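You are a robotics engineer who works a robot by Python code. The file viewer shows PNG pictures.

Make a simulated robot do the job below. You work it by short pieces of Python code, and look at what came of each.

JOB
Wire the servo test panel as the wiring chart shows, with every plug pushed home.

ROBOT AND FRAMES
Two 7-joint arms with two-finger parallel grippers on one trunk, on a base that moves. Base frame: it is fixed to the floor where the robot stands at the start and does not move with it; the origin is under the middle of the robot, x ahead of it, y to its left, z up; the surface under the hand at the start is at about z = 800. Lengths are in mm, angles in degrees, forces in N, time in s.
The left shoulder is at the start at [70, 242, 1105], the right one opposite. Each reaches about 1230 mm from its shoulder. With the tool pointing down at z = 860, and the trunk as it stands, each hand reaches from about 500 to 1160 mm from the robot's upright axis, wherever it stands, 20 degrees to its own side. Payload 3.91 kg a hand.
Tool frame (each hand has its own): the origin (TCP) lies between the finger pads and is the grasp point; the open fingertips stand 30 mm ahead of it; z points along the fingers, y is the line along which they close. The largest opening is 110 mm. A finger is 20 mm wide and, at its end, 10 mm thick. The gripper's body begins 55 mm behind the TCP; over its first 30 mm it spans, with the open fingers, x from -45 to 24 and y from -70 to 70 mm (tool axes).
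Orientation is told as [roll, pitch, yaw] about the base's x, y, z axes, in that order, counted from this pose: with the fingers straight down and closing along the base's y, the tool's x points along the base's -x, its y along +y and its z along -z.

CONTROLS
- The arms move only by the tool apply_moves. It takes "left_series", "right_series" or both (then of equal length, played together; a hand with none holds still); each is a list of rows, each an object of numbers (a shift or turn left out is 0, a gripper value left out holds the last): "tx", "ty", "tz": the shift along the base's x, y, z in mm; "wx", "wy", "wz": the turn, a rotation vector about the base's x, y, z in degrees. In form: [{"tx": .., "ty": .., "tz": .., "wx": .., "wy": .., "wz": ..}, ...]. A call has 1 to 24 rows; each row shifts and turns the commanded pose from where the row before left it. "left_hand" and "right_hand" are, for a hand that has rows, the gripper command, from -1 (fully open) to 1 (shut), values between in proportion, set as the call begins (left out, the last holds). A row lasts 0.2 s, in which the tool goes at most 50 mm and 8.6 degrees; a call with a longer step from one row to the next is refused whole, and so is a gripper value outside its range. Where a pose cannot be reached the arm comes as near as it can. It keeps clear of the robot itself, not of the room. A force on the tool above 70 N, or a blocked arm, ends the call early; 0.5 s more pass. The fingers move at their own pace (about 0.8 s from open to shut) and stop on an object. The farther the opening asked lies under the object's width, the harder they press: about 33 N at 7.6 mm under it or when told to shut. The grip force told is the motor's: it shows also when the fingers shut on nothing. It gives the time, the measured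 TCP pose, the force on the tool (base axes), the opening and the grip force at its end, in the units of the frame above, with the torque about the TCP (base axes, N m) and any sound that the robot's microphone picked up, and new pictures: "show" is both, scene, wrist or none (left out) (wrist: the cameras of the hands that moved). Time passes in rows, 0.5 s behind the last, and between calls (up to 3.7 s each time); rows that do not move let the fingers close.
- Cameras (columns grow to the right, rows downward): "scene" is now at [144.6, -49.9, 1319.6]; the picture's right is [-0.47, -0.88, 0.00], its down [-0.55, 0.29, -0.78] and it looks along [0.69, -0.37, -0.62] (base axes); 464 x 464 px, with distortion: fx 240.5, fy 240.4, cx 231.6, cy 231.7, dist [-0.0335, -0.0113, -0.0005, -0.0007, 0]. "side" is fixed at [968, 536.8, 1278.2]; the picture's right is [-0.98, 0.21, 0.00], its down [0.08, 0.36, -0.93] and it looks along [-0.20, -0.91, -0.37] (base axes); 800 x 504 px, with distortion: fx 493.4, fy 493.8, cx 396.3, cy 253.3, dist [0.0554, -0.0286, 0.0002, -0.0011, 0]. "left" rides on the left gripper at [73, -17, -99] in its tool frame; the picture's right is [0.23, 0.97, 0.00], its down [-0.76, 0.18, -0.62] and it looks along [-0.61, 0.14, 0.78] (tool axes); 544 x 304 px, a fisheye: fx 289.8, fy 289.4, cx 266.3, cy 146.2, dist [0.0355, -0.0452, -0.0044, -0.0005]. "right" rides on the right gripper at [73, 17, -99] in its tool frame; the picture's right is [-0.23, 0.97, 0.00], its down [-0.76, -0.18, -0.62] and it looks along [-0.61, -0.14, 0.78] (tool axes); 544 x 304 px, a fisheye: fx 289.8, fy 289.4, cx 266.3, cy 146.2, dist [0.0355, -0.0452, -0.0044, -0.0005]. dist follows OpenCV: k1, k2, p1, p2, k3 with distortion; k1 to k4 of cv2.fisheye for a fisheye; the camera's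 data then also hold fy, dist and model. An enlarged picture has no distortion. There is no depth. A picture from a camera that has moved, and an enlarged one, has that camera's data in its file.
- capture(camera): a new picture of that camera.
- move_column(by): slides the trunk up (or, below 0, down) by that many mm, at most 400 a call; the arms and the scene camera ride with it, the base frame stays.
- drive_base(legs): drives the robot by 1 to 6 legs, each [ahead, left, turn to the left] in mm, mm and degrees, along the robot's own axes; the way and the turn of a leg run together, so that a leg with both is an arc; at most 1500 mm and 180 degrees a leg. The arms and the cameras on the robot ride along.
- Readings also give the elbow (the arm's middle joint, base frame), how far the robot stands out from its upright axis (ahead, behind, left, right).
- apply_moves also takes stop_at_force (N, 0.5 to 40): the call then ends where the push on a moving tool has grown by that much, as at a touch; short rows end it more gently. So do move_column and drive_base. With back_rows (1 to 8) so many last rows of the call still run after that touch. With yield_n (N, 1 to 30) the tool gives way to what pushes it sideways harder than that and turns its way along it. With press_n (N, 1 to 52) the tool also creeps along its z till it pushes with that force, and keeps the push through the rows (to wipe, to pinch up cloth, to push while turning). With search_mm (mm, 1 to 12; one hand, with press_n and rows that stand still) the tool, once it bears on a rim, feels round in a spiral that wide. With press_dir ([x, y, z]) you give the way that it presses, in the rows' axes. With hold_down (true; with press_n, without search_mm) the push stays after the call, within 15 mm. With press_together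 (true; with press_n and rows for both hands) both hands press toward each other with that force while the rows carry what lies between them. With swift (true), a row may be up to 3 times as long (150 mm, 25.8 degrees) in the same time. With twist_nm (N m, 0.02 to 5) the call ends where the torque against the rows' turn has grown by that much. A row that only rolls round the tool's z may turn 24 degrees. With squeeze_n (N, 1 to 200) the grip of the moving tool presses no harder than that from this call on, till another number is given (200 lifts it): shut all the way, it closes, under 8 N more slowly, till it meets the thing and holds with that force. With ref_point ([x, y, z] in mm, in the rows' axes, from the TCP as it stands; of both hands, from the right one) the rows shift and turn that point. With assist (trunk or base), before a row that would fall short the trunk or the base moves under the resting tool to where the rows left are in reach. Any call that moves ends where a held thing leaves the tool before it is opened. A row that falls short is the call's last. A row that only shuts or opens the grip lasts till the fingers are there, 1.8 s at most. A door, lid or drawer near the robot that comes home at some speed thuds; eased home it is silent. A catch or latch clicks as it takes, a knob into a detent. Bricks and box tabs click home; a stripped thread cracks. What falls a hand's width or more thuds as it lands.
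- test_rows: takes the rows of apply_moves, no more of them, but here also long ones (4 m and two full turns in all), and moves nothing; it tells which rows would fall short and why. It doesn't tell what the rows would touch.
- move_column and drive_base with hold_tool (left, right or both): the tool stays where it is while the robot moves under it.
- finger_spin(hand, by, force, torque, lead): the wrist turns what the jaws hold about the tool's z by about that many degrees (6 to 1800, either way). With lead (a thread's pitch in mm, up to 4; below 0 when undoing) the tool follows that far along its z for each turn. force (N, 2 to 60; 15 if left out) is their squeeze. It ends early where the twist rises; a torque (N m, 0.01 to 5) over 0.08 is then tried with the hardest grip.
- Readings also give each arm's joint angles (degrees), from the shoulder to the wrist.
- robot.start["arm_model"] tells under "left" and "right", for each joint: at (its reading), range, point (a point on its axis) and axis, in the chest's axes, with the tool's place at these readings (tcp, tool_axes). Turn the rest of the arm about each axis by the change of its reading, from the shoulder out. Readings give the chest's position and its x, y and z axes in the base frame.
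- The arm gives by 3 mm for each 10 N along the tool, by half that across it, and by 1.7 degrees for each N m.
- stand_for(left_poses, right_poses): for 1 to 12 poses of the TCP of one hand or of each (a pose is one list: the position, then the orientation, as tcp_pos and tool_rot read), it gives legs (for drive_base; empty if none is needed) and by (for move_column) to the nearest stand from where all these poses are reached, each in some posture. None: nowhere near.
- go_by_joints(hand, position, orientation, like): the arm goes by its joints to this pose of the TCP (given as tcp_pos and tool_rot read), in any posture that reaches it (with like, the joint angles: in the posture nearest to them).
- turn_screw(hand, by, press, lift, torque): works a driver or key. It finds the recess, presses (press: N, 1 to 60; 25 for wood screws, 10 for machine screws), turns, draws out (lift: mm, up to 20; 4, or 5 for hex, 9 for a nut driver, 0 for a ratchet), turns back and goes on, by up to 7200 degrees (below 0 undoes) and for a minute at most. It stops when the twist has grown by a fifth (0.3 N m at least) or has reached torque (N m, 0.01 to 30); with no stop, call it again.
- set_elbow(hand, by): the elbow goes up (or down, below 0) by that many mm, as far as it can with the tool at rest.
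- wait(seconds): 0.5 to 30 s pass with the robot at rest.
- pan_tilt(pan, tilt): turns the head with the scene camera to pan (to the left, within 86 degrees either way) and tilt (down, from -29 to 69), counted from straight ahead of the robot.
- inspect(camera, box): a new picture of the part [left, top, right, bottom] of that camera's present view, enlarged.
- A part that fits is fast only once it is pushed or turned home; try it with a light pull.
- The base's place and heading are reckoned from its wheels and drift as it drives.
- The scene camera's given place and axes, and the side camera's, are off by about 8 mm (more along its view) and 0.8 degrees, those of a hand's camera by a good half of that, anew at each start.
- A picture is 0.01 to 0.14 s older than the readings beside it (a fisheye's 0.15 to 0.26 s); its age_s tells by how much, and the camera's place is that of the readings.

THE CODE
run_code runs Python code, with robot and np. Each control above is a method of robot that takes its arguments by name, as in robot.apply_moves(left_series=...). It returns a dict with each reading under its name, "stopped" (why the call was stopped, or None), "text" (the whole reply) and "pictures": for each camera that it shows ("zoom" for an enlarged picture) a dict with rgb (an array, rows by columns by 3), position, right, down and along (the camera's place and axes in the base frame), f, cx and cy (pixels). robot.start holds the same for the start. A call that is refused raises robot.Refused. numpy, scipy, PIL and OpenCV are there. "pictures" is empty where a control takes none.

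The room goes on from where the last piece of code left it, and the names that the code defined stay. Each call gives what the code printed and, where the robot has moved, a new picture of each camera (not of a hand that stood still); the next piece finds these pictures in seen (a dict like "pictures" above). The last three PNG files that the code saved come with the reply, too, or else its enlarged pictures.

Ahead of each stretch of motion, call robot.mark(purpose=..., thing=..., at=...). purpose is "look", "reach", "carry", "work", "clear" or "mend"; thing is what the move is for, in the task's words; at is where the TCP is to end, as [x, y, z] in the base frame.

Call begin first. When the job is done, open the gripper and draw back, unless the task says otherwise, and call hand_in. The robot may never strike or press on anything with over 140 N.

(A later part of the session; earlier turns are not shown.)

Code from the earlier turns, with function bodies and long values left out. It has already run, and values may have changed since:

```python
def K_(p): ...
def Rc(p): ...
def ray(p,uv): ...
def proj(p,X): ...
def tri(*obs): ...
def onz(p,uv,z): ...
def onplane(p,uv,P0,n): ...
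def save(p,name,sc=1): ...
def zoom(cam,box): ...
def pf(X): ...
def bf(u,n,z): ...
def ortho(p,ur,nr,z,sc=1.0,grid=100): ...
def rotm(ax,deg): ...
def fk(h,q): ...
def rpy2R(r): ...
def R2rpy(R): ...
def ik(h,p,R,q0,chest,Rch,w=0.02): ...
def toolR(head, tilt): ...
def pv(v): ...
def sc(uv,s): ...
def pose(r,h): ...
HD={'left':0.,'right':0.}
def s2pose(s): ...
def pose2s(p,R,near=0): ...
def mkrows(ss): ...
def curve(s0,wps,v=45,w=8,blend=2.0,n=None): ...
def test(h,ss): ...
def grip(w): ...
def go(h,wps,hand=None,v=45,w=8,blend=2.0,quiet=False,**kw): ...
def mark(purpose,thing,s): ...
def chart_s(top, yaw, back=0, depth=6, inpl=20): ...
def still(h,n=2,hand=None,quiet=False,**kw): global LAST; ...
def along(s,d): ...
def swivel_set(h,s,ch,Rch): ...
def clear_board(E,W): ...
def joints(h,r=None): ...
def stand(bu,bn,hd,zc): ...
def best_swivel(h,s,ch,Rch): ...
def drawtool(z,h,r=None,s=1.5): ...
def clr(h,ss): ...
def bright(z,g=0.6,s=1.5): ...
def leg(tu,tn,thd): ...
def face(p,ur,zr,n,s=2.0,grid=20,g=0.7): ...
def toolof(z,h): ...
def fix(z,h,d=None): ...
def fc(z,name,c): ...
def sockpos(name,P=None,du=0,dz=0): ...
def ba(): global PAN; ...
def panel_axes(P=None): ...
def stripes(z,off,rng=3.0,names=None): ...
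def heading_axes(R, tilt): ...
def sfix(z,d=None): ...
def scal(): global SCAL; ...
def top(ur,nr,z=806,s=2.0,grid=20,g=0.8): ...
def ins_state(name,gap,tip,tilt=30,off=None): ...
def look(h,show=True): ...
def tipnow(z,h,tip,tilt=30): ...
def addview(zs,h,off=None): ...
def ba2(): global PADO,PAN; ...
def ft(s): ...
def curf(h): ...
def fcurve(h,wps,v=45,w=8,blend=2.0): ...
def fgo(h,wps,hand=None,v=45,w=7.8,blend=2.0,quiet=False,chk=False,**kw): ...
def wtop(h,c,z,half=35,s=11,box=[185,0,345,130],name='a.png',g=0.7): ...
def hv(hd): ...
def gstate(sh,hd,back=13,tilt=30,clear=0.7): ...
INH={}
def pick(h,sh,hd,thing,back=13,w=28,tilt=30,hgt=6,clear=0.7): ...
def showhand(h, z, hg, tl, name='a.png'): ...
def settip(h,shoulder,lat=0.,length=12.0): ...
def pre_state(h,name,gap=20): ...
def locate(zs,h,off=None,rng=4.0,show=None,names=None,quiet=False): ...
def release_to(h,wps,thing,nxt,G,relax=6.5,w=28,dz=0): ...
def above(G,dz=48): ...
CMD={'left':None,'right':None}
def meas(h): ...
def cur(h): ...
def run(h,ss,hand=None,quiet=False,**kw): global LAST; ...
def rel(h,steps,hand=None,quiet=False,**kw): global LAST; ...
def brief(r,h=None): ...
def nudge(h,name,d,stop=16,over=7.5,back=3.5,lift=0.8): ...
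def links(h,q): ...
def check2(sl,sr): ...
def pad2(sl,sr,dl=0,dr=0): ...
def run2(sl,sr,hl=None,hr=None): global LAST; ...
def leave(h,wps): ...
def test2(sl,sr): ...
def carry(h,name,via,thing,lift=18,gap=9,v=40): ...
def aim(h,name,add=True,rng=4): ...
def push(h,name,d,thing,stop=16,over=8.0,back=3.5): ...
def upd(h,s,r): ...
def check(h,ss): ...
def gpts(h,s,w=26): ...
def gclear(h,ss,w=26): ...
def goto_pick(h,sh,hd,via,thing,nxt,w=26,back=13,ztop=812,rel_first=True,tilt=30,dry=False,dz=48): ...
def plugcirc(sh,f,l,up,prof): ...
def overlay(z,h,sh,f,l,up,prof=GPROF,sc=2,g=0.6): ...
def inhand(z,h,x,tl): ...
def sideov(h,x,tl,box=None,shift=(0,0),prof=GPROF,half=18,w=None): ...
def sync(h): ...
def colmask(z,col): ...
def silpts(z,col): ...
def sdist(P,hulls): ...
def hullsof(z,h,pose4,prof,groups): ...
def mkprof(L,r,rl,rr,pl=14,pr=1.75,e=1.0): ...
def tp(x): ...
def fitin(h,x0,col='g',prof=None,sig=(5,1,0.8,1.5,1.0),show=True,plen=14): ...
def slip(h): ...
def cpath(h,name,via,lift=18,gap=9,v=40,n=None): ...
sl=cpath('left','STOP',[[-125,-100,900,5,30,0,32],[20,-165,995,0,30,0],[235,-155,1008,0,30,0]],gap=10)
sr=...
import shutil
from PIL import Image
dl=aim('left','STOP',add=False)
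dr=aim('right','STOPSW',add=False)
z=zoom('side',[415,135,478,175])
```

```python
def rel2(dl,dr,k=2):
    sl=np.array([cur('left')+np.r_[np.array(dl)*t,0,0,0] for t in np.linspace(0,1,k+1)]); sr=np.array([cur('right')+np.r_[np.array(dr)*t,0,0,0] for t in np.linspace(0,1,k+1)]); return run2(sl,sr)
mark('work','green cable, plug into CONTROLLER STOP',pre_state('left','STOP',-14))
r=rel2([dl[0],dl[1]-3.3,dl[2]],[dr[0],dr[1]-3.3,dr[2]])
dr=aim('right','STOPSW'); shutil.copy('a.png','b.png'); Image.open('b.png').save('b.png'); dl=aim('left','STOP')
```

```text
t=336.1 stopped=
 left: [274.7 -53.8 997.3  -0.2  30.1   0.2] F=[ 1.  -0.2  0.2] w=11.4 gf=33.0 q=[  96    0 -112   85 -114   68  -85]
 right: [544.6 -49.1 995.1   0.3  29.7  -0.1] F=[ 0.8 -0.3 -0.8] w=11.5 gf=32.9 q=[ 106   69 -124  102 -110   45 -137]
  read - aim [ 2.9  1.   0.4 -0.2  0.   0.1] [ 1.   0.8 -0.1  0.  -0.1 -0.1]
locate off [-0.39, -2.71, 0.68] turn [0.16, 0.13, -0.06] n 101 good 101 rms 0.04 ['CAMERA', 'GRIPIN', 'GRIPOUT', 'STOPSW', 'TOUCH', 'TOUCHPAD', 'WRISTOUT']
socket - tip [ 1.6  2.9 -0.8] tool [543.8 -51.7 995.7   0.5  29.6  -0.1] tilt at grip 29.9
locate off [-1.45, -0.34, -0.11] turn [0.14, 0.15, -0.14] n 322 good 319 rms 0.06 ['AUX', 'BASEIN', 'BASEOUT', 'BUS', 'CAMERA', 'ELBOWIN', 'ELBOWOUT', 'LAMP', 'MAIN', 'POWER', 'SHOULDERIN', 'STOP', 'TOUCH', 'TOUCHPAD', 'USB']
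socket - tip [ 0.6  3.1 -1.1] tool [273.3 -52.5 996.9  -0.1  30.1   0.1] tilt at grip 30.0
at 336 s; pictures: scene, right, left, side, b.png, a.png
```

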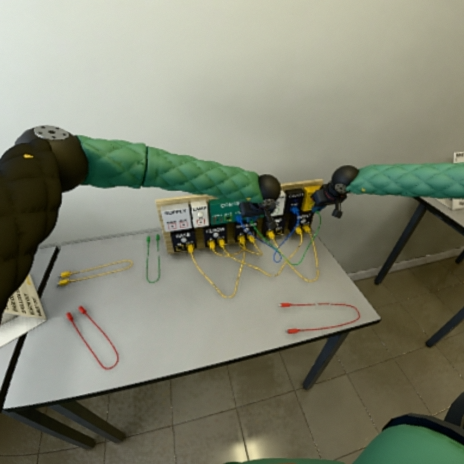

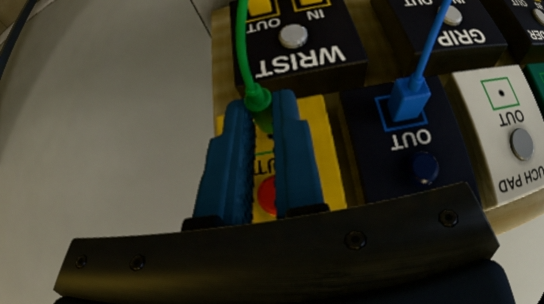

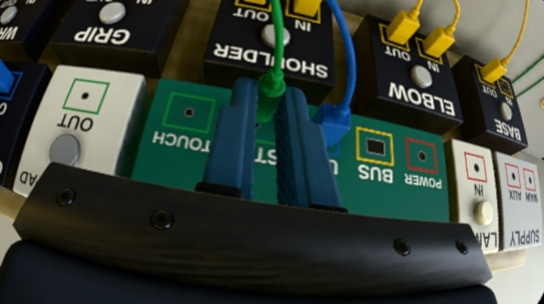

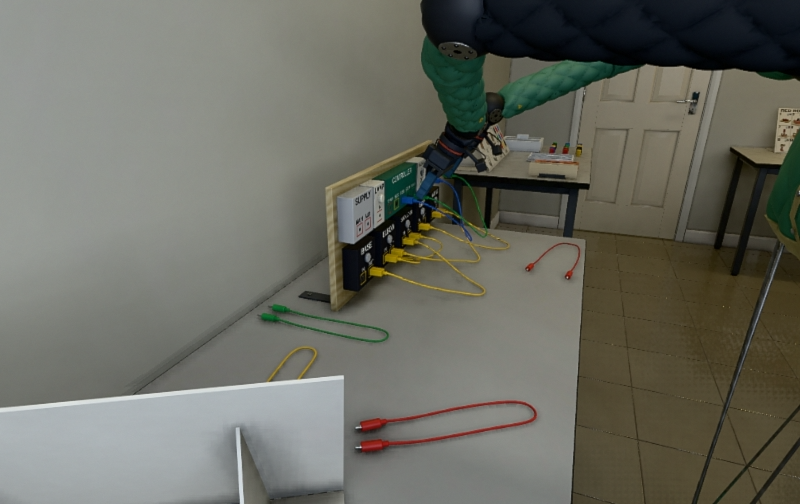

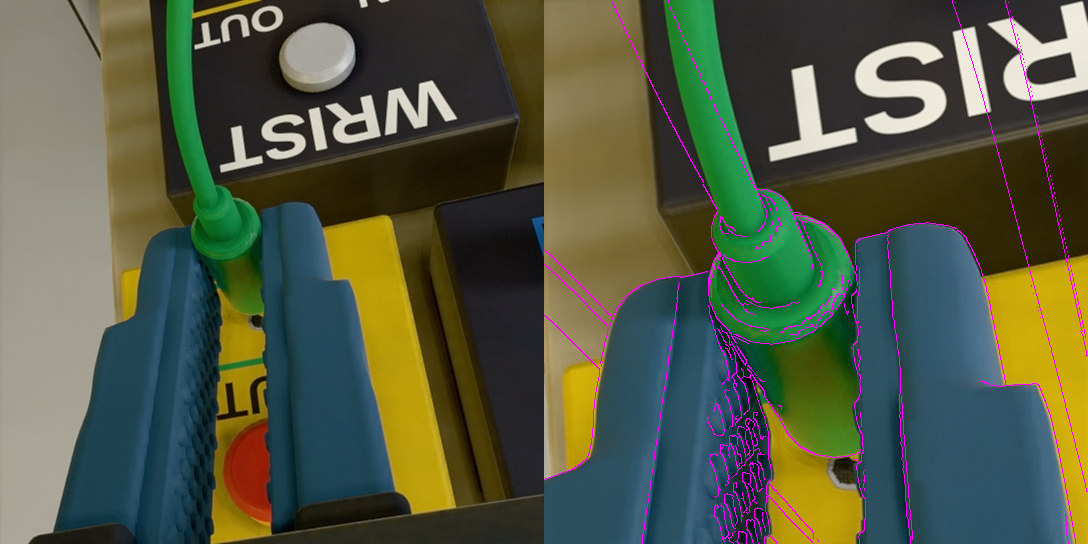

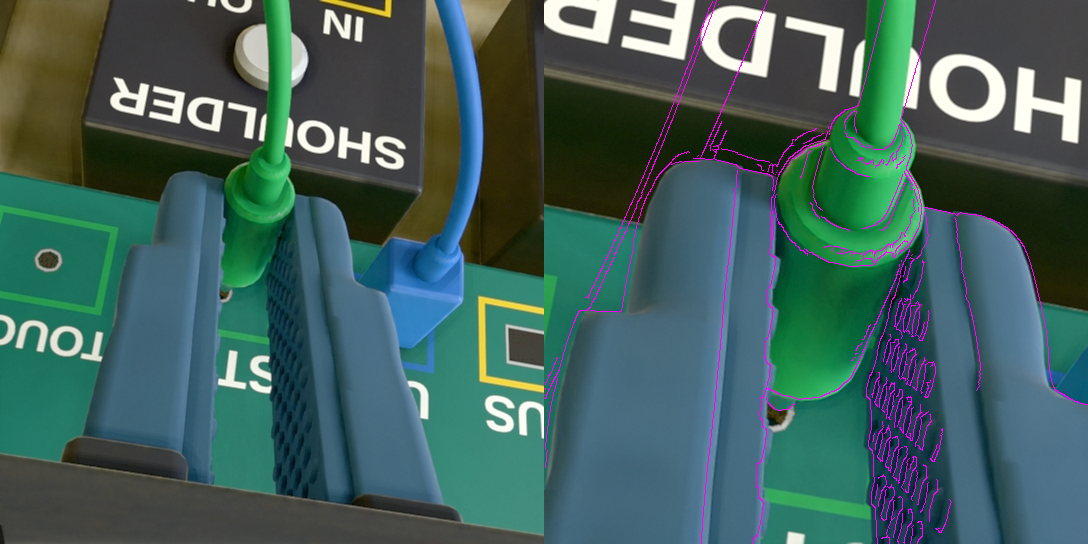

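```python
def push(h,name,d,thing,stop=16,over=8.0,back=3.5):
    mark('work',thing,pre_state(h,name,-INH[h]['len'])); g=min(1.0,max(d[1]-1.5,0)/3); rest=d[1]-2*g+INH[h]['len']+over
    r=rel(h,[(d[0],g,d[2],1),(0,g,0,1),(0,rest,0,int(round(rest/2.2))),(0,-back,0,2)],stop_at_force=stop,back_rows=2)
    return aim(h,name,add=False)
dl=push('left','STOP',dl*np.array([0.8,1,0.8]),'green cable, plug into CONTROLLER STOP')
```

```text
t=339.7 stopped=
 left: [274.1 -38.1 997.6   0.1  30.2  -0.2] F=[1.  2.3 0.6] w=11.1 gf=32.9 q=[  96   -1 -112   82 -114   67  -87]
 a touch in row 14; it went on from row 15: 
 heard: snap
locate off [-1.23, -1.49, -0.18] turn [0.47, 0.47, -0.22] n 306 good 304 rms 0.07 ['AUX', 'BASEIN', 'BASEOUT', 'BUS', 'CAMERA', 'ELBOWIN', 'ELBOWOUT', 'LAMP', 'MAIN', 'POWER', 'TOUCH', 'TOUCHPAD', 'USB']
socket - tip [  0.2 -13.9  -0.7] tool [273.8 -36.8 996.3   0.3  30.3  -0.3] tilt at grip 30.0
at 340 s; pictures: scene, left, side, a.png
```

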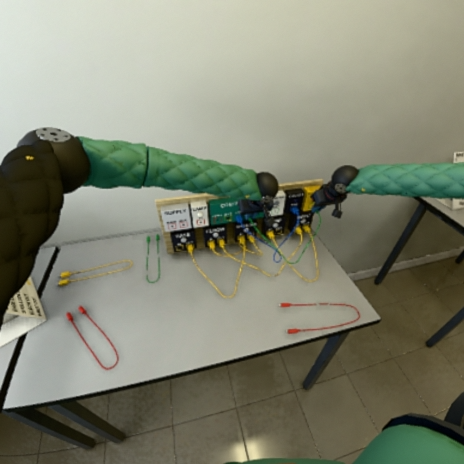

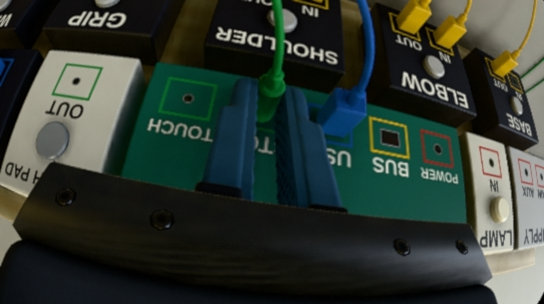

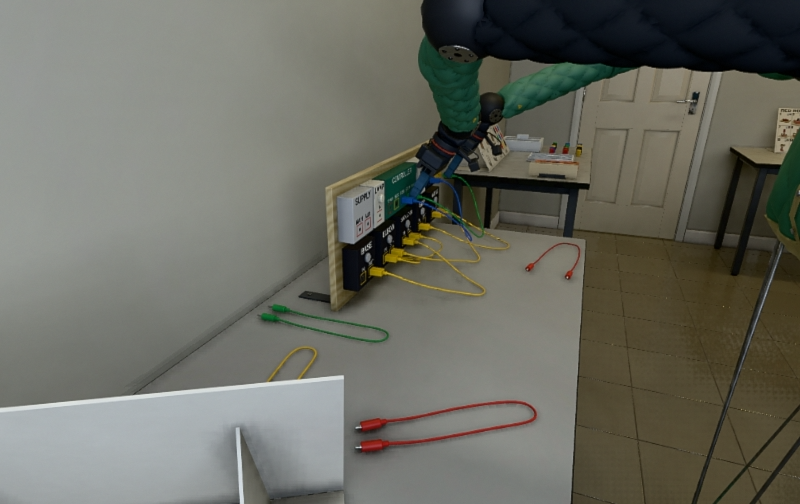

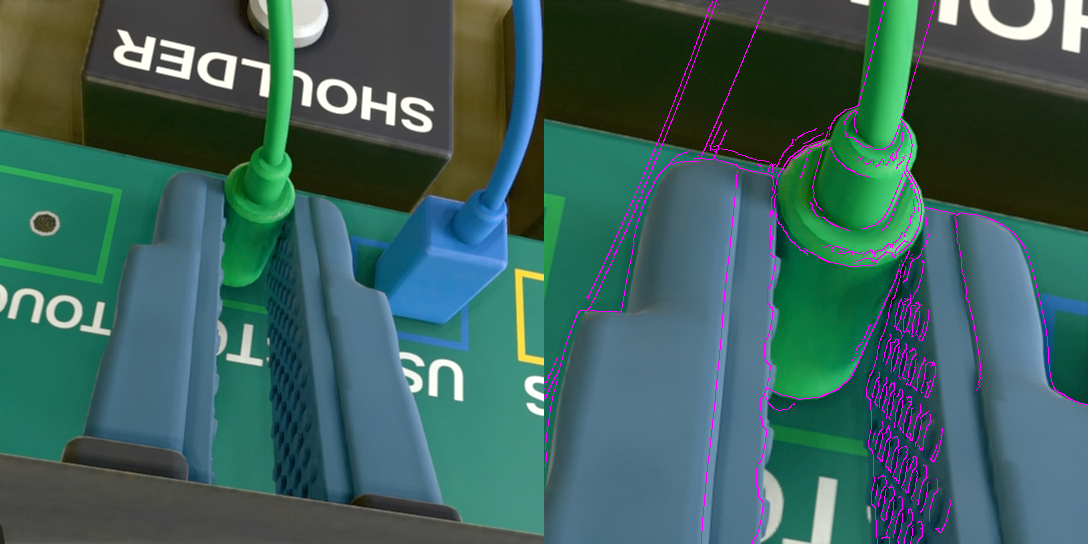

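```python
dr=aim('right','STOPSW',add=False)
if abs(dr[0])<2.5 and abs(dr[2])<2.5: dr=push('right','STOPSW',dr*np.array([0.85,1,0.85]),'green cable, plug into STOP SWITCH OUT')
```

```text
locate off [-0.81, -2.19, 0.45] turn [0.15, 0.07, -0.06] n 105 good 105 rms 0.04 ['CAMERA', 'GRIPIN', 'GRIPOUT', 'STOPSW', 'TOUCH', 'TOUCHPAD', 'WRISTOUT']
socket - tip [ 1.2  3.  -0.8] tool [543.8 -51.2 995.5   0.5  29.6  -0.1] tilt at grip 29.9
t=343.2 stopped=
 right: [544.8 -34.1 995.5   0.3  30.3  -0.2] F=[1.1 8.  1. ] w=11.5 gf=33.4 q=[ 105   68 -123  100 -110   45 -137]
 a touch in row 12; it went on from row 14: 
 heard: snap
locate off [-0.27, -0.56, 0.24] turn [0.16, 0.29, -0.0] n 84 good 83 rms 0.06 ['CAMERA', 'GRIPIN', 'GRIPOUT', 'STOPSW', 'TOUCHPAD']
socket - tip [ -0.1 -12.8  -1.4] tool [545.4 -34.  995.5   0.4  30.1  -0.1] tilt at grip 29.9
at 343 s; pictures: scene, right, side, a.png
```

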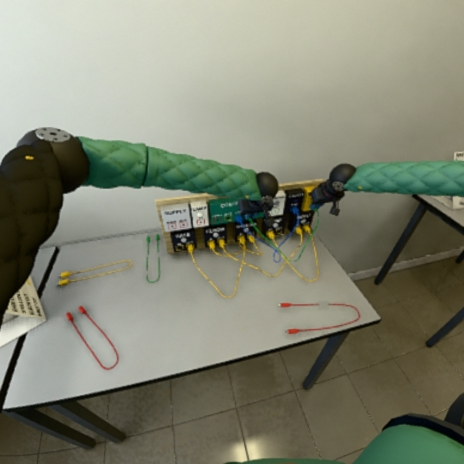

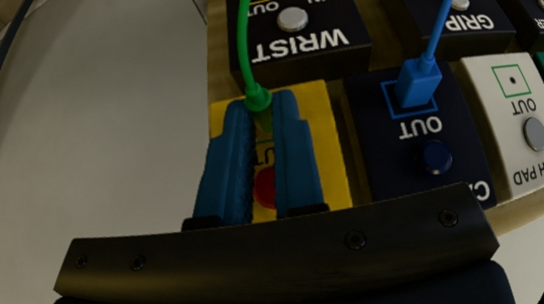

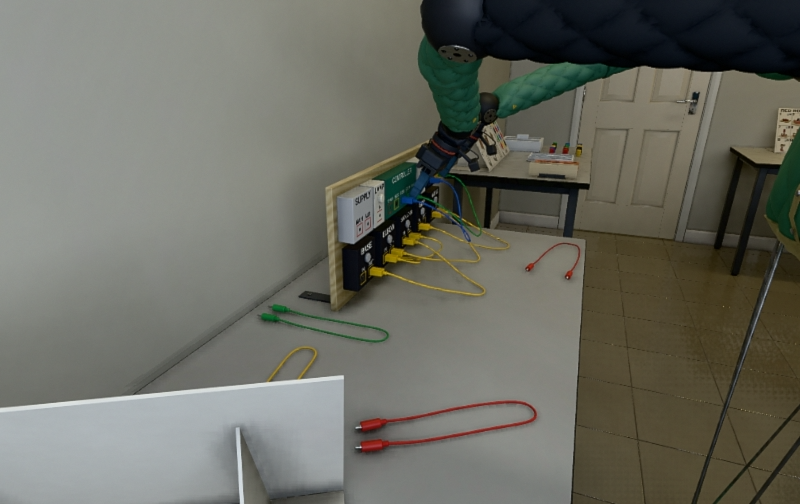

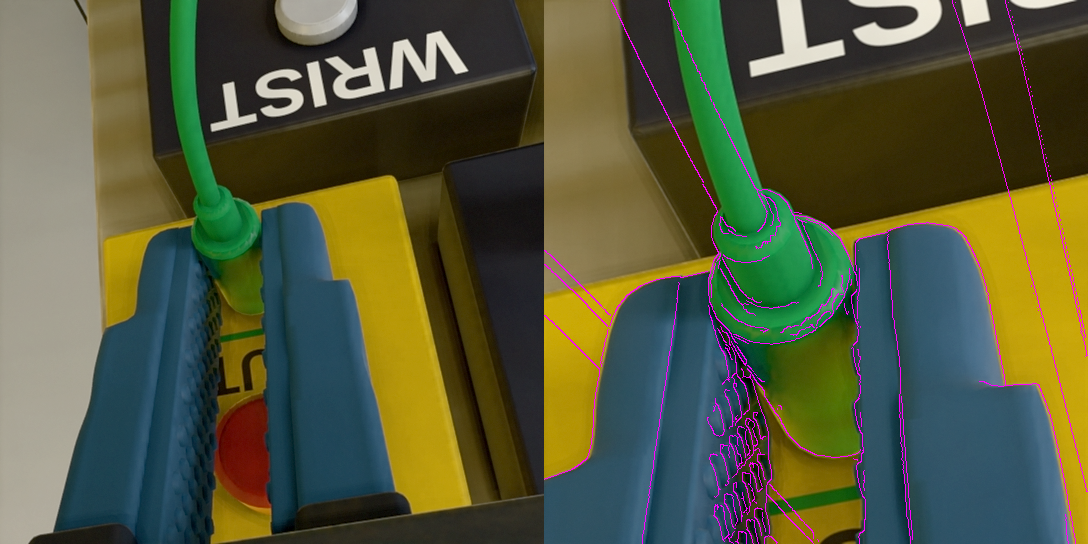

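```python
G=np.array([-91.,-72,800+10*np.sin(np.radians(15))+0.0,0,15,0])
sl=leave('left',[[150,-135,1015,0,26,0],[-65,-85,900,0,17,0],above(G,40)])
sr=leave('right',[[440,-150,1030,0,30,0,36],[240,-170,1030,0,30,0,32]])
sl,sr=pad2(sl,sr); print(len(sl),np.linalg.norm(sl[:,:3]-sr[:,:3],axis=1).round())
check2(sl,sr); gclear('left',np.vstack([sl[4:],[ft(G)]]),22); gclear('right',sr[1:],22)
if test2(sl,sr):
    mark('reach','green cable 2, lead',ft(G)); r=run2(sl,sr,hl=grip(22),hr=grip(22)); zz=wtop('left',G,801.7,box=[190,0,350,130])
```

```text
19 [271. 271. 271. 271. 270. 272. 278. 287. 297. 306. 314. 324. 335. 347. 356. 363. 375. 389. 393.]
 arms apart min 270 chart min 259 ik worst 0.0 [  92.   32. -121.  101. -111.   56. -102.] [ 106.   54. -119.  128. -124.   66.  -96.]
 gripper clearance {'up': 31.8, 'table': 0.0}
 gripper clearance {'board': 38.5, 'low': 37.9, 'up': 7.5, 'stop': 8.5}
 test: every row is in reach
t=348.4 stopped=
 left: [-91.  -78.5 871.9   0.   15.1   0.3] F=[ 0.1 -0.5  0.1] w=22.1 gf=0.1 q=[  94   32 -121  102 -111   57 -101]
 right: [ 238.8 -186.6 1055.7   -0.1   29.4    0. ] F=[ 0.3 -0.6 -0.3] w=22.4 gf=0.1 q=[ 107   55 -119  130 -124   66  -96]
  read - aim [0.  1.3 0.3 0.  0.1 0.3] [-1.2 -1.6 -0.3 -0.1 -0.6  0. ]
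at 348 s; pictures: scene, right, left, side, a.png
```

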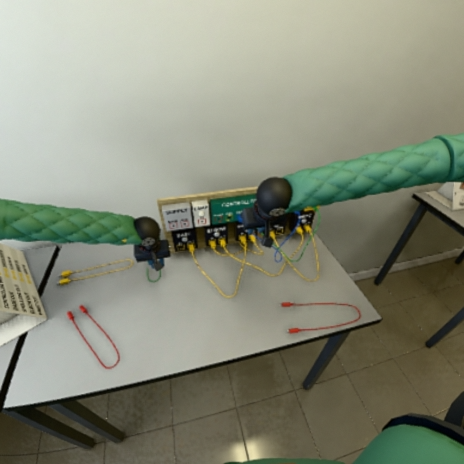

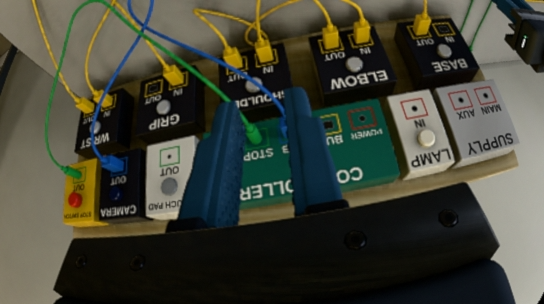

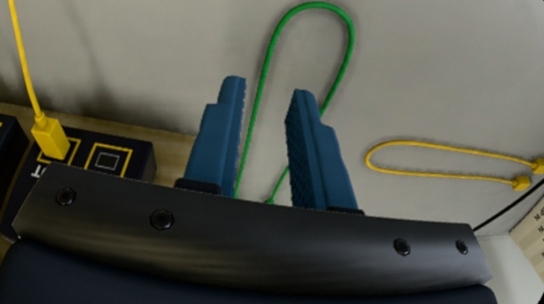

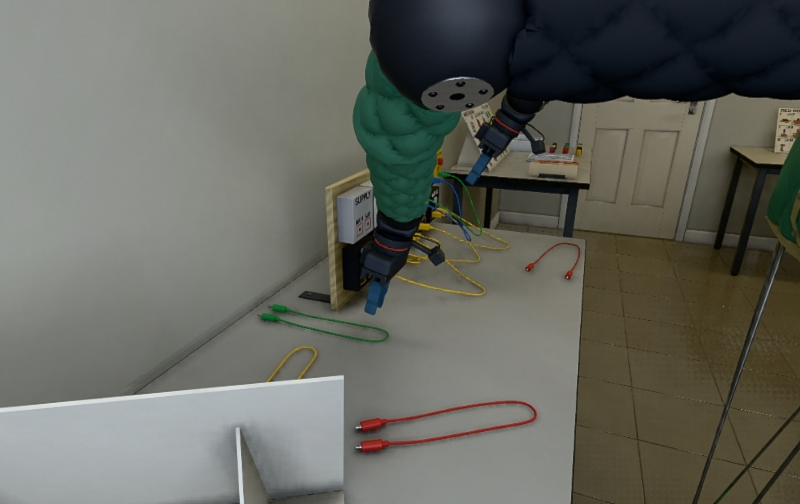

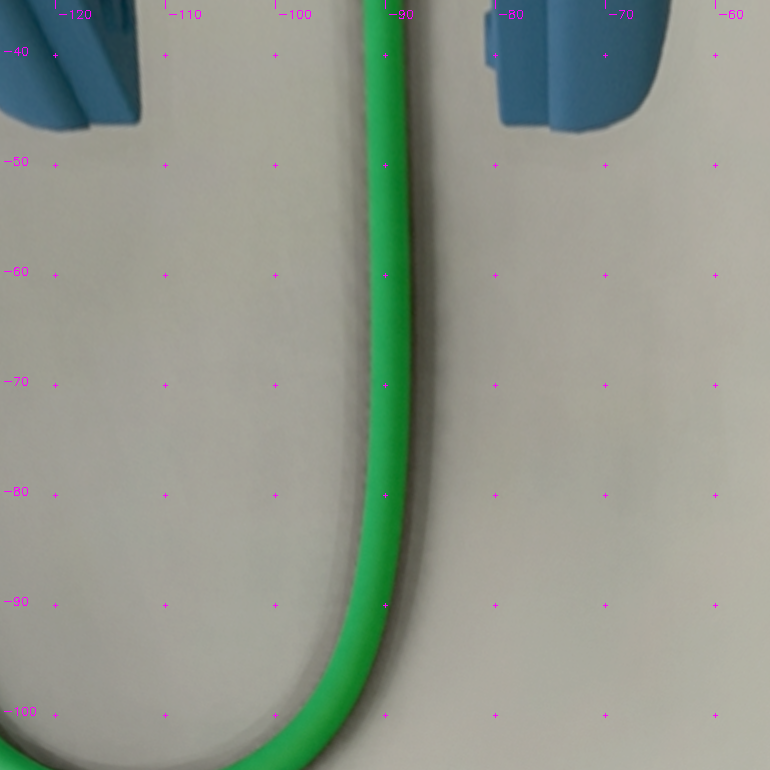

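```python
G=np.array([-90.,-74,800+10*np.sin(np.radians(15))-0.9,0,15,0])
r=fgo('left',[np.r_[G+np.array([0,0,12,0,0,0]),22],np.r_[G,8]],blend=1.5,quiet=True); r=still('left',1,hand=1)
save(bright(zoom('left',[215,40,315,140]),0.7,1.3),'a.png')
```

```text
t=351.0 stopped=
 left: [-89.5 -80.4 832.4   0.   15.    0.1] F=[-2.3 -1.   4. ] w=2.0 gf=33.1 q=[  90   31 -122  100 -113   55 -100]
at 351 s; pictures: scene, left, side, a.png
```

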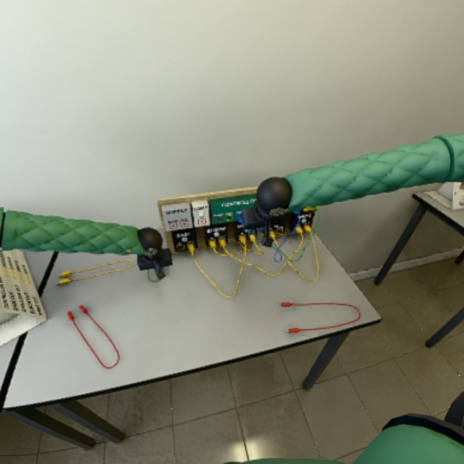

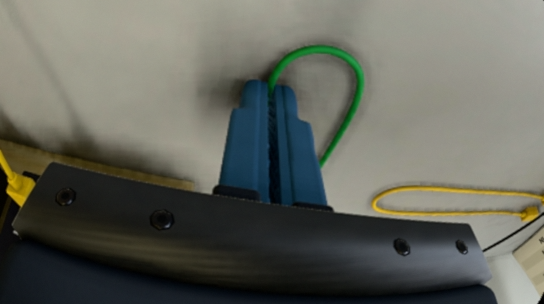

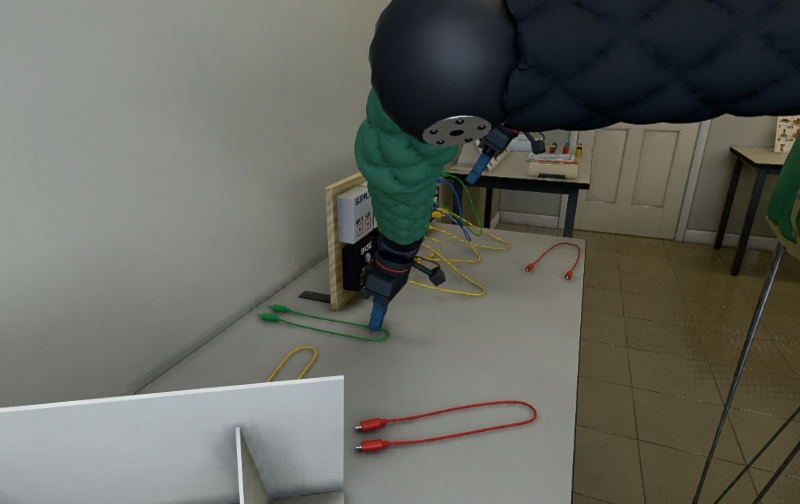

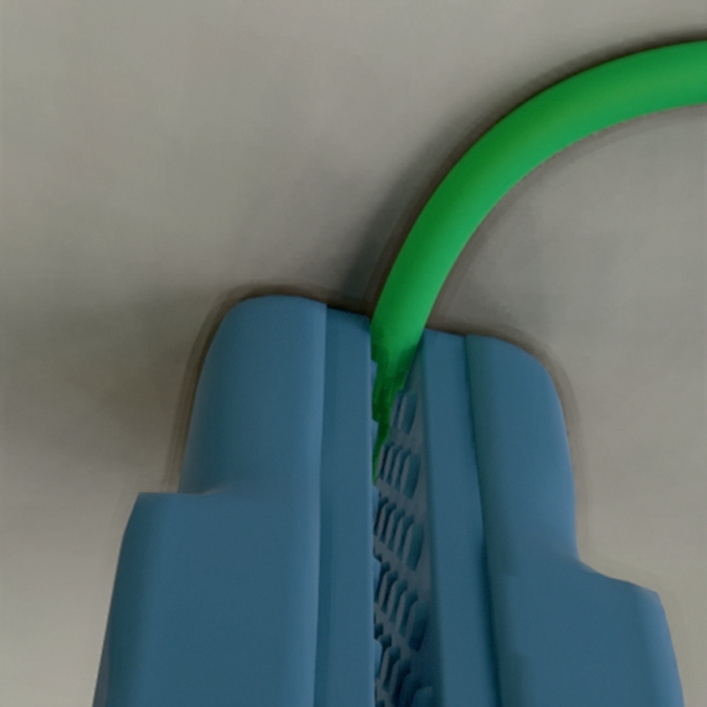

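```python
s=cur('left'); E=s+np.array([0,-195,3,0,0,0]); mark('work','green cable 2, drawn out from beside the board',E)
r=go('left',[np.r_[s+np.array([0,-8,7,0,0,0]),9],np.r_[s+np.array([0,-175,7,0,0,0]),28],np.r_[E,12]],blend=2)
save(top((-200,-20),(-330,30),806,2.8,20),'a.png')
```

```text
t=353.6 stopped=
 left: [ -89.9 -276.   831.7    0.    15.     0.1] F=[-0.9 -0.1 -0.2] w=2.0 gf=33.0 q=[  88   37 -124  123 -130   64  -79]
  read - aim [ 0.5  0.1 -2.  -0.   0.   0.2]
at 354 s; pictures: scene, left, side, a.png
```

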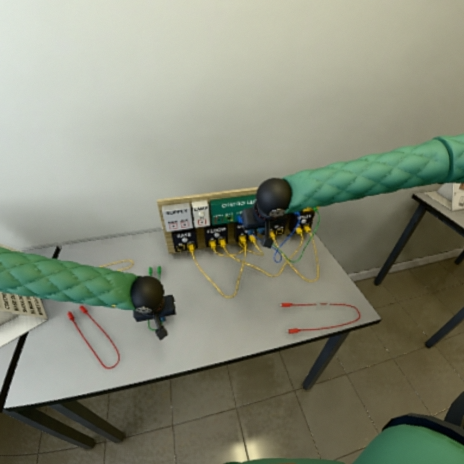

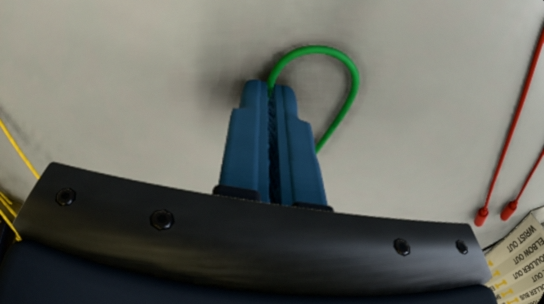

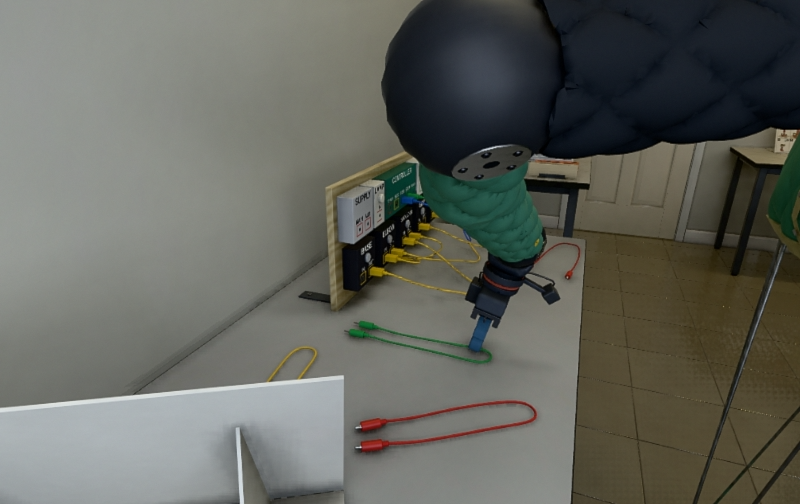

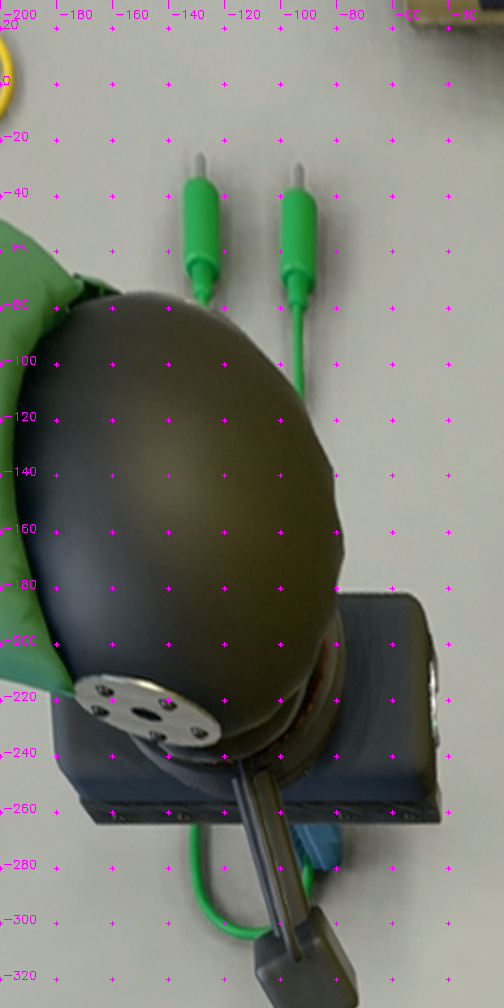

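```python
G=gstate((-92.5,-44),-1,14.5)
s=curf('left')
sl=fcurve('left',[np.r_[s+np.array([0,0,14,0,0,0]),10],[-115,-255,860,0,19,0,30],[-325,-110,905,4,30,0,38]],44,7.8,2.0); sl=np.vstack([sl[:1],sl])
sr=fcurve('right',[[40,-120,985,0,30,0,30],[-80,-72,890,-1,30,0,30],above(G)],30,7.8,2.5)
sl,sr=pad2(sl,sr); print(len(sl),np.linalg.norm(sl[:,:3]-sr[:,:3],axis=1).round())
check2(sl,sr); gclear('right',np.vstack([sr,[ft(G)]]),22); check2([sl[-1]],[ft(G)])
if test2(sl,sr):
    mark('reach','green cable 2, plug for TOUCH PAD OUT',ft(G)); r=run2(sl,sr,hl=grip(24),hr=grip(22)); zz=wtop('right',G,806.5)
```

```text
18 [408. 403. 388. 362. 335. 313. 299. 293. 287. 283. 283. 285. 282. 268. 252. 244. 242. 242.]
 arms apart min 226 chart min 190 ik worst 0.0 [ 100.   57. -128.  115. -132.   52.  -99.] [  87.   13. -115.   94. -128.   65.  -82.]
 gripper clearance {'table': 0.7}
 arms apart min 227 chart min 190 ik worst 0.0 [ 101.   57. -128.  115. -132.   52.  -98.] [  84.   12. -117.   91. -131.   63.  -81.]
 test: every row is in reach
t=358.3 stopped=
 left: [-323.3 -122.4  931.3    3.7   30.2   -0.2] F=[-0.2 -0.4 -0.3] w=23.9 gf=0.0 q=[  96   59 -122  117 -134   54 -100]
 right: [-91.7 -74.9 880.1  -1.1  29.7   0. ] F=[0.5 0.6 1. ] w=22.4 gf=0.1 q=[  87   14 -114   96 -129   66  -81]
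  read - aim [ 0.7  2.6  0.3 -0.3  0.2 -0.2] [ 1.3 -1.4  0.4 -0.1 -0.3  0. ]
at 358 s; pictures: scene, right, left, side, a.png
```

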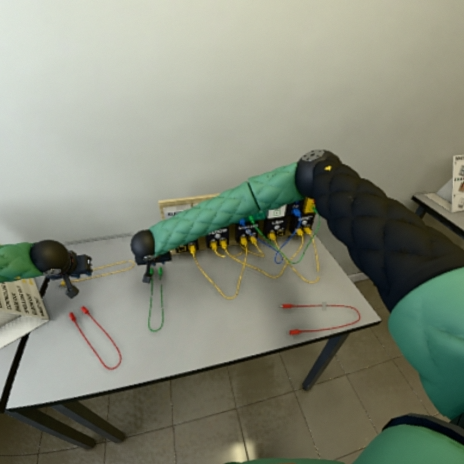

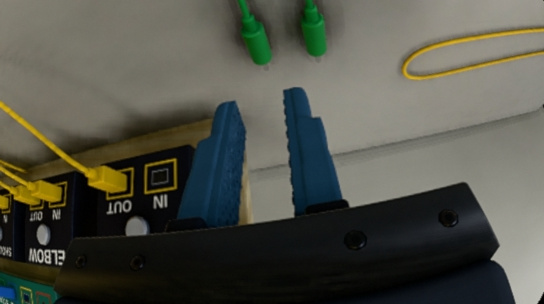

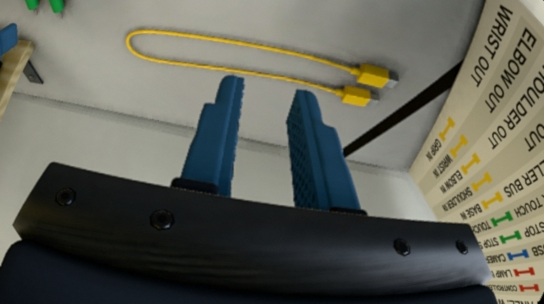

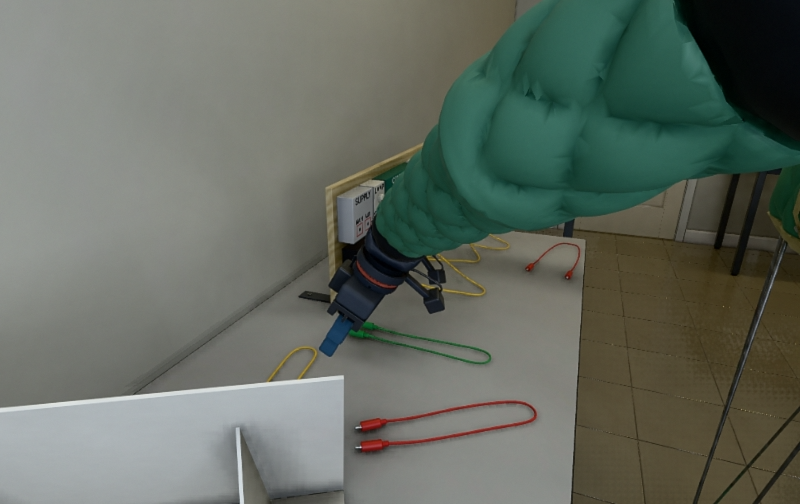

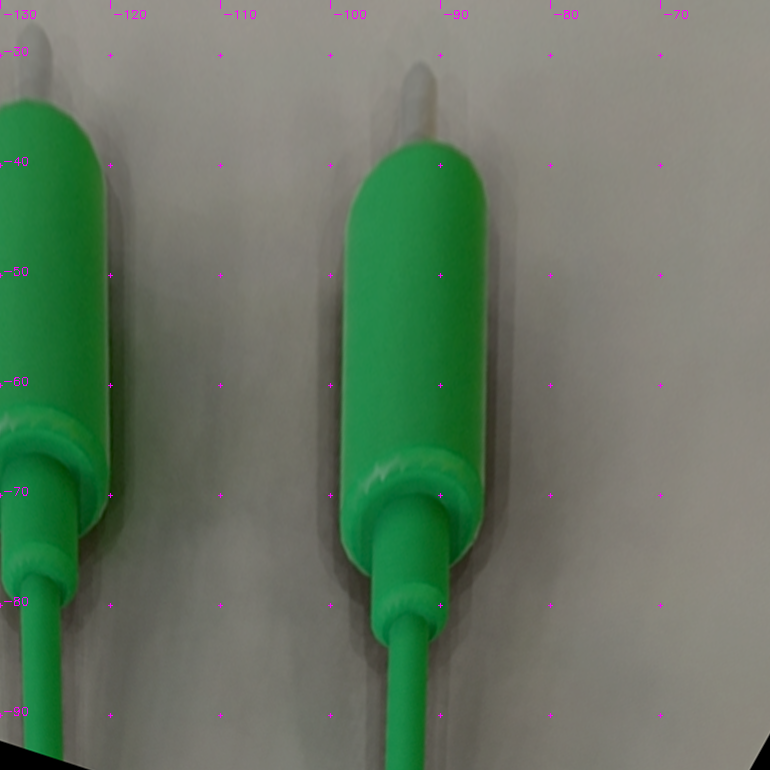

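```python
r=pick('right',(-92.2,-44.3),-1.0,'green cable 2, plug for TOUCH PAD OUT',w=22,back=14.5,hgt=6.5,clear=0.5)
xr,tr_,i2=fitin('right',[28.5,0,INH['right']['up'],0,0],sig=(5,1,0.25,1.5,1.0)); save(i2,'b.png')
```

```text
t=360.3 stopped=
 right: [-93.  -72.8 831.   -1.   30.2  -0.1] F=[-2.  -0.   2.6] w=11.4 gf=32.7 q=[  84   13 -116   92 -133   64  -80]
axis height -24.2 tilt 30.2
right fit fwd lat up pitch yaw [29.2, 0.26, -24.37, 0.09, -0.01] n 91 rms 1.10 tip [43.2, 0.25, -24.39]
at 360 s; pictures: scene, right, side, a.png, b.png
```

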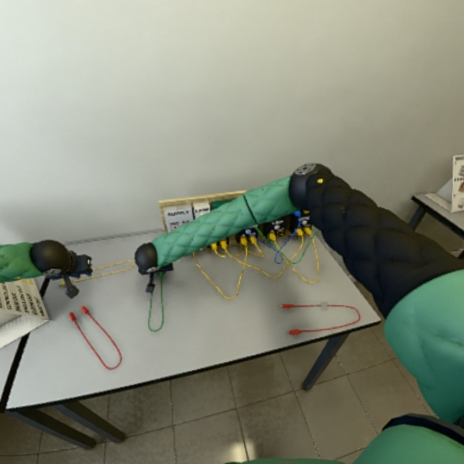

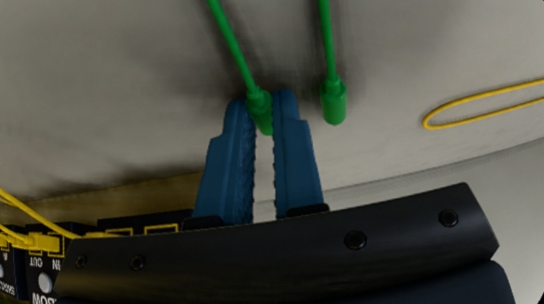

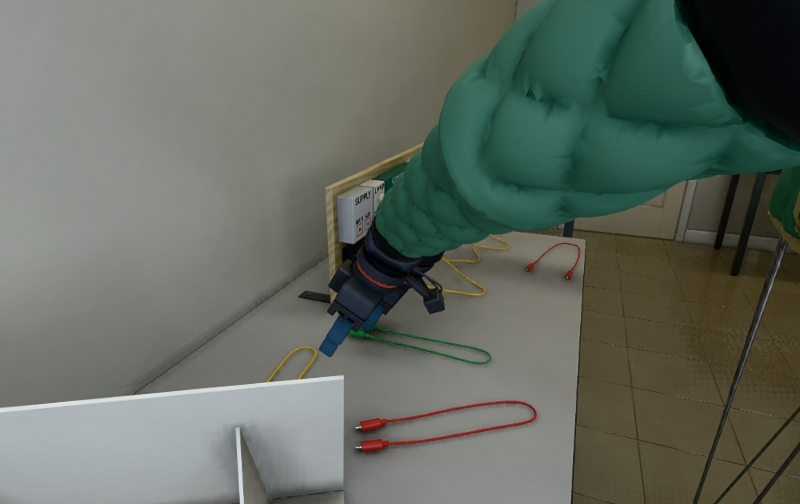

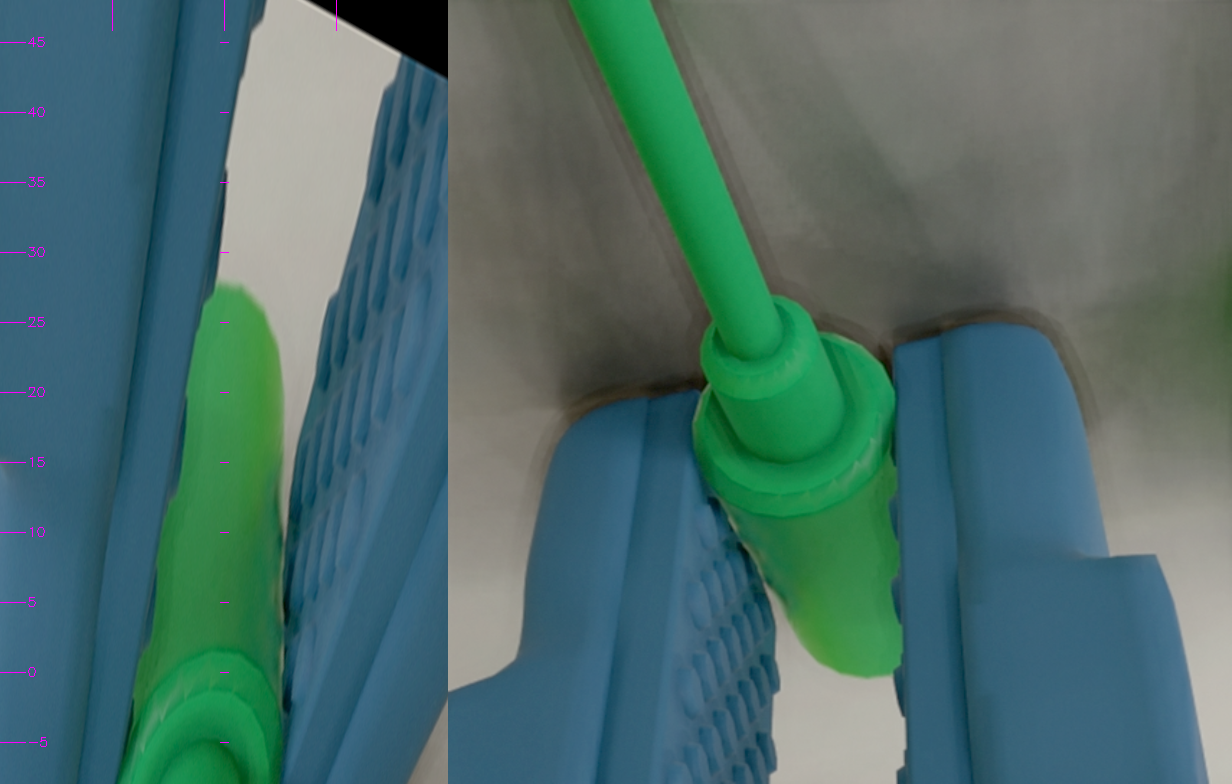

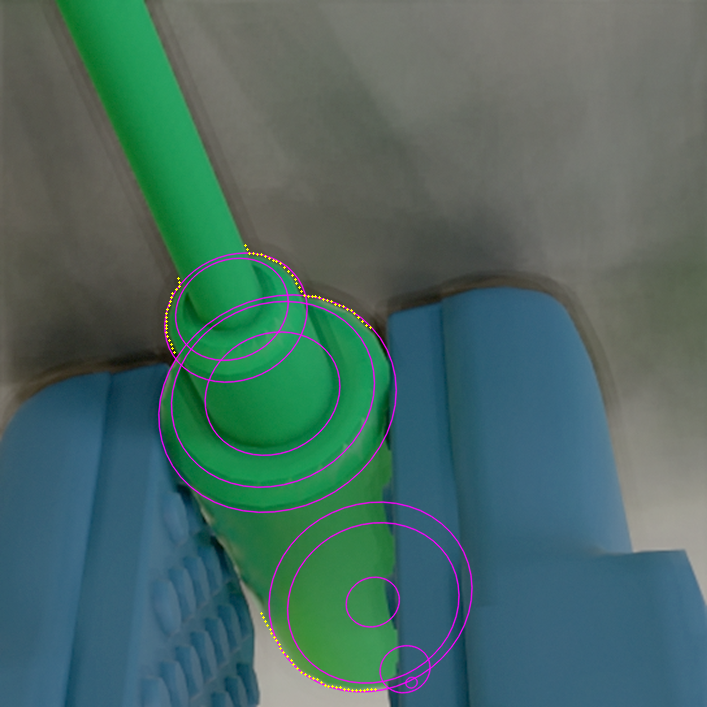

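```python
INH['right']['up']=-24.8; settip('right',29.8,0.1,14.0)
s=cur('right'); sr=curve(s,[np.r_[s+np.array([0,0,20,0,0,0]),12],[-45,-105,885,-1,30,0,25],[75,-160,912,0,30,0,28]],v=30)
G=gstate((-130,-40),8,15)
sl=fcurve('left',[[-170,-68,880,8,30,0,30],above(G)],30,7.8,2.5)
sl,sr=pad2(sl,sr,dl=1); print(len(sl),np.linalg.norm(sl[:,:3]-sr[:,:3],axis=1).round()); check2(sl,sr); gclear('right',sr[2:],12); gclear('left',sl,24)
if test2(sl,sr):
    mark('reach','green cable 2, plug for CONTROLLER TOUCH',ft(G)); r=run2(sl,sr); zz=wtop('left',G,806.5,box=[190,0,350,130]); print(pose2s(*toolof(zz,'left')))
```

```text
13 [257. 256. 248. 231. 210. 193. 181. 176. 177. 185. 201. 216. 223.]
 arms apart min 163 chart min 180 ik worst 0.0 [  88.   35. -117.  105. -134.   62.  -84.] [  91.   33. -119.  116. -136.   66.  -80.]
 gripper clearance {'table': 10.6}
 gripper clearance {}
 test: every row is in reach
t=363.8 stopped=
 left: [-125.7  -73.4  879.     8.5   29.9   -0.1] F=[-0.7  0.   0.7] w=23.9 gf=0.1 q=[  87   37 -116  106 -135   63  -84]
 right: [  75.2 -158.4  911.6   -0.1   30.2    0. ] F=[-0.2 -1.3 -0.6] w=11.2 gf=32.9 q=[  91   33 -118  117 -137   67  -79]
  read - aim [ 0.1 -3.7 -0.7  0.5 -0.1 -0.1] [ 0.2  1.6 -0.4 -0.1  0.2  0. ]
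[-128.   -68.6  877.4    8.1   29.6   -0. ]
at 364 s; pictures: scene, right, left, side, a.png
```

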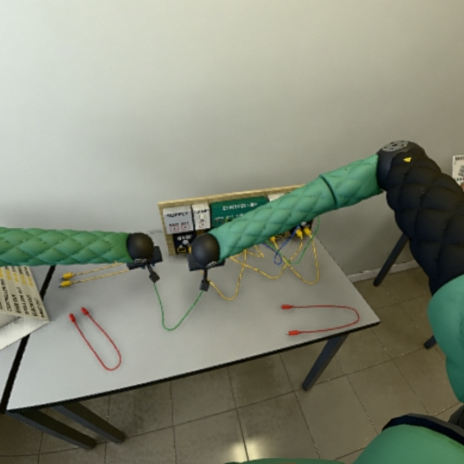

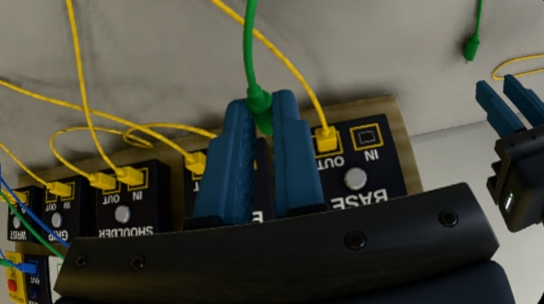

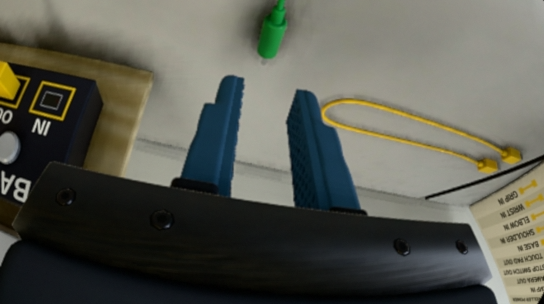

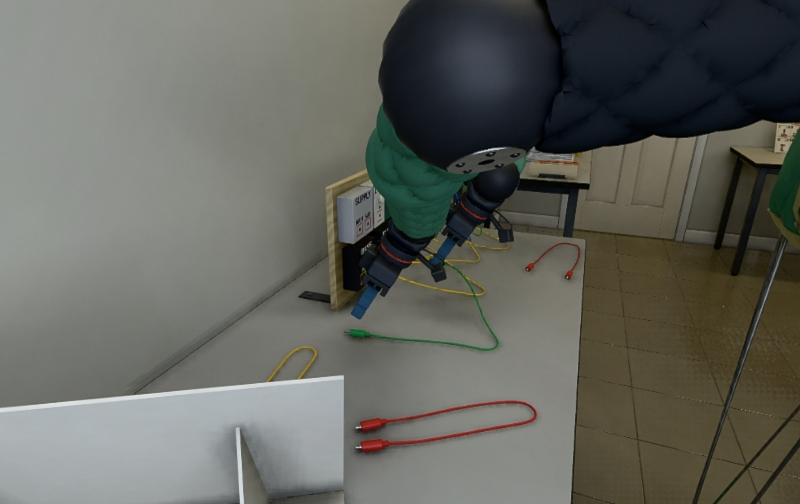

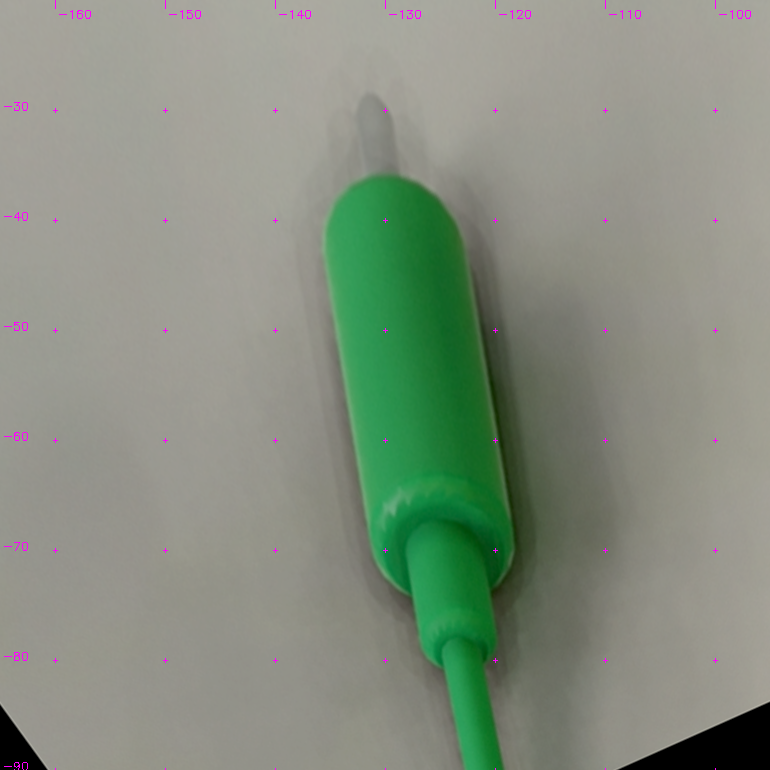

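```python
CMD['left']=0.5*(cur('left')+pose2s(*toolof(zz,'left'),HD['left']))
r=pick('left',(-129.3,-42.6),8.8,'green cable 2, plug for CONTROLLER TOUCH',w=24,back=15,hgt=6.5,clear=0.0)
xl,tl_,i2=fitin('left',[29,0,INH['left']['up'],0,0],sig=(5,1,0.3,1.5,1.0)); save(i2,'b.png')
```

```text
t=366.1 stopped=
 left: [-124.   -74.   833.7    8.7   30.3    0.1] F=[ 0.1 -0.7  0.2] w=11.5 gf=33.0 q=[  84   36 -117  104 -138   62  -82]
axis height -26.9 tilt 30.3
left fit fwd lat up pitch yaw [36.91, 1.14, -28.51, -9.09, -0.03] n 64 rms 3.32 tip [50.91, 1.13, -26.29]
at 366 s; pictures: scene, left, side, a.png, b.png
```

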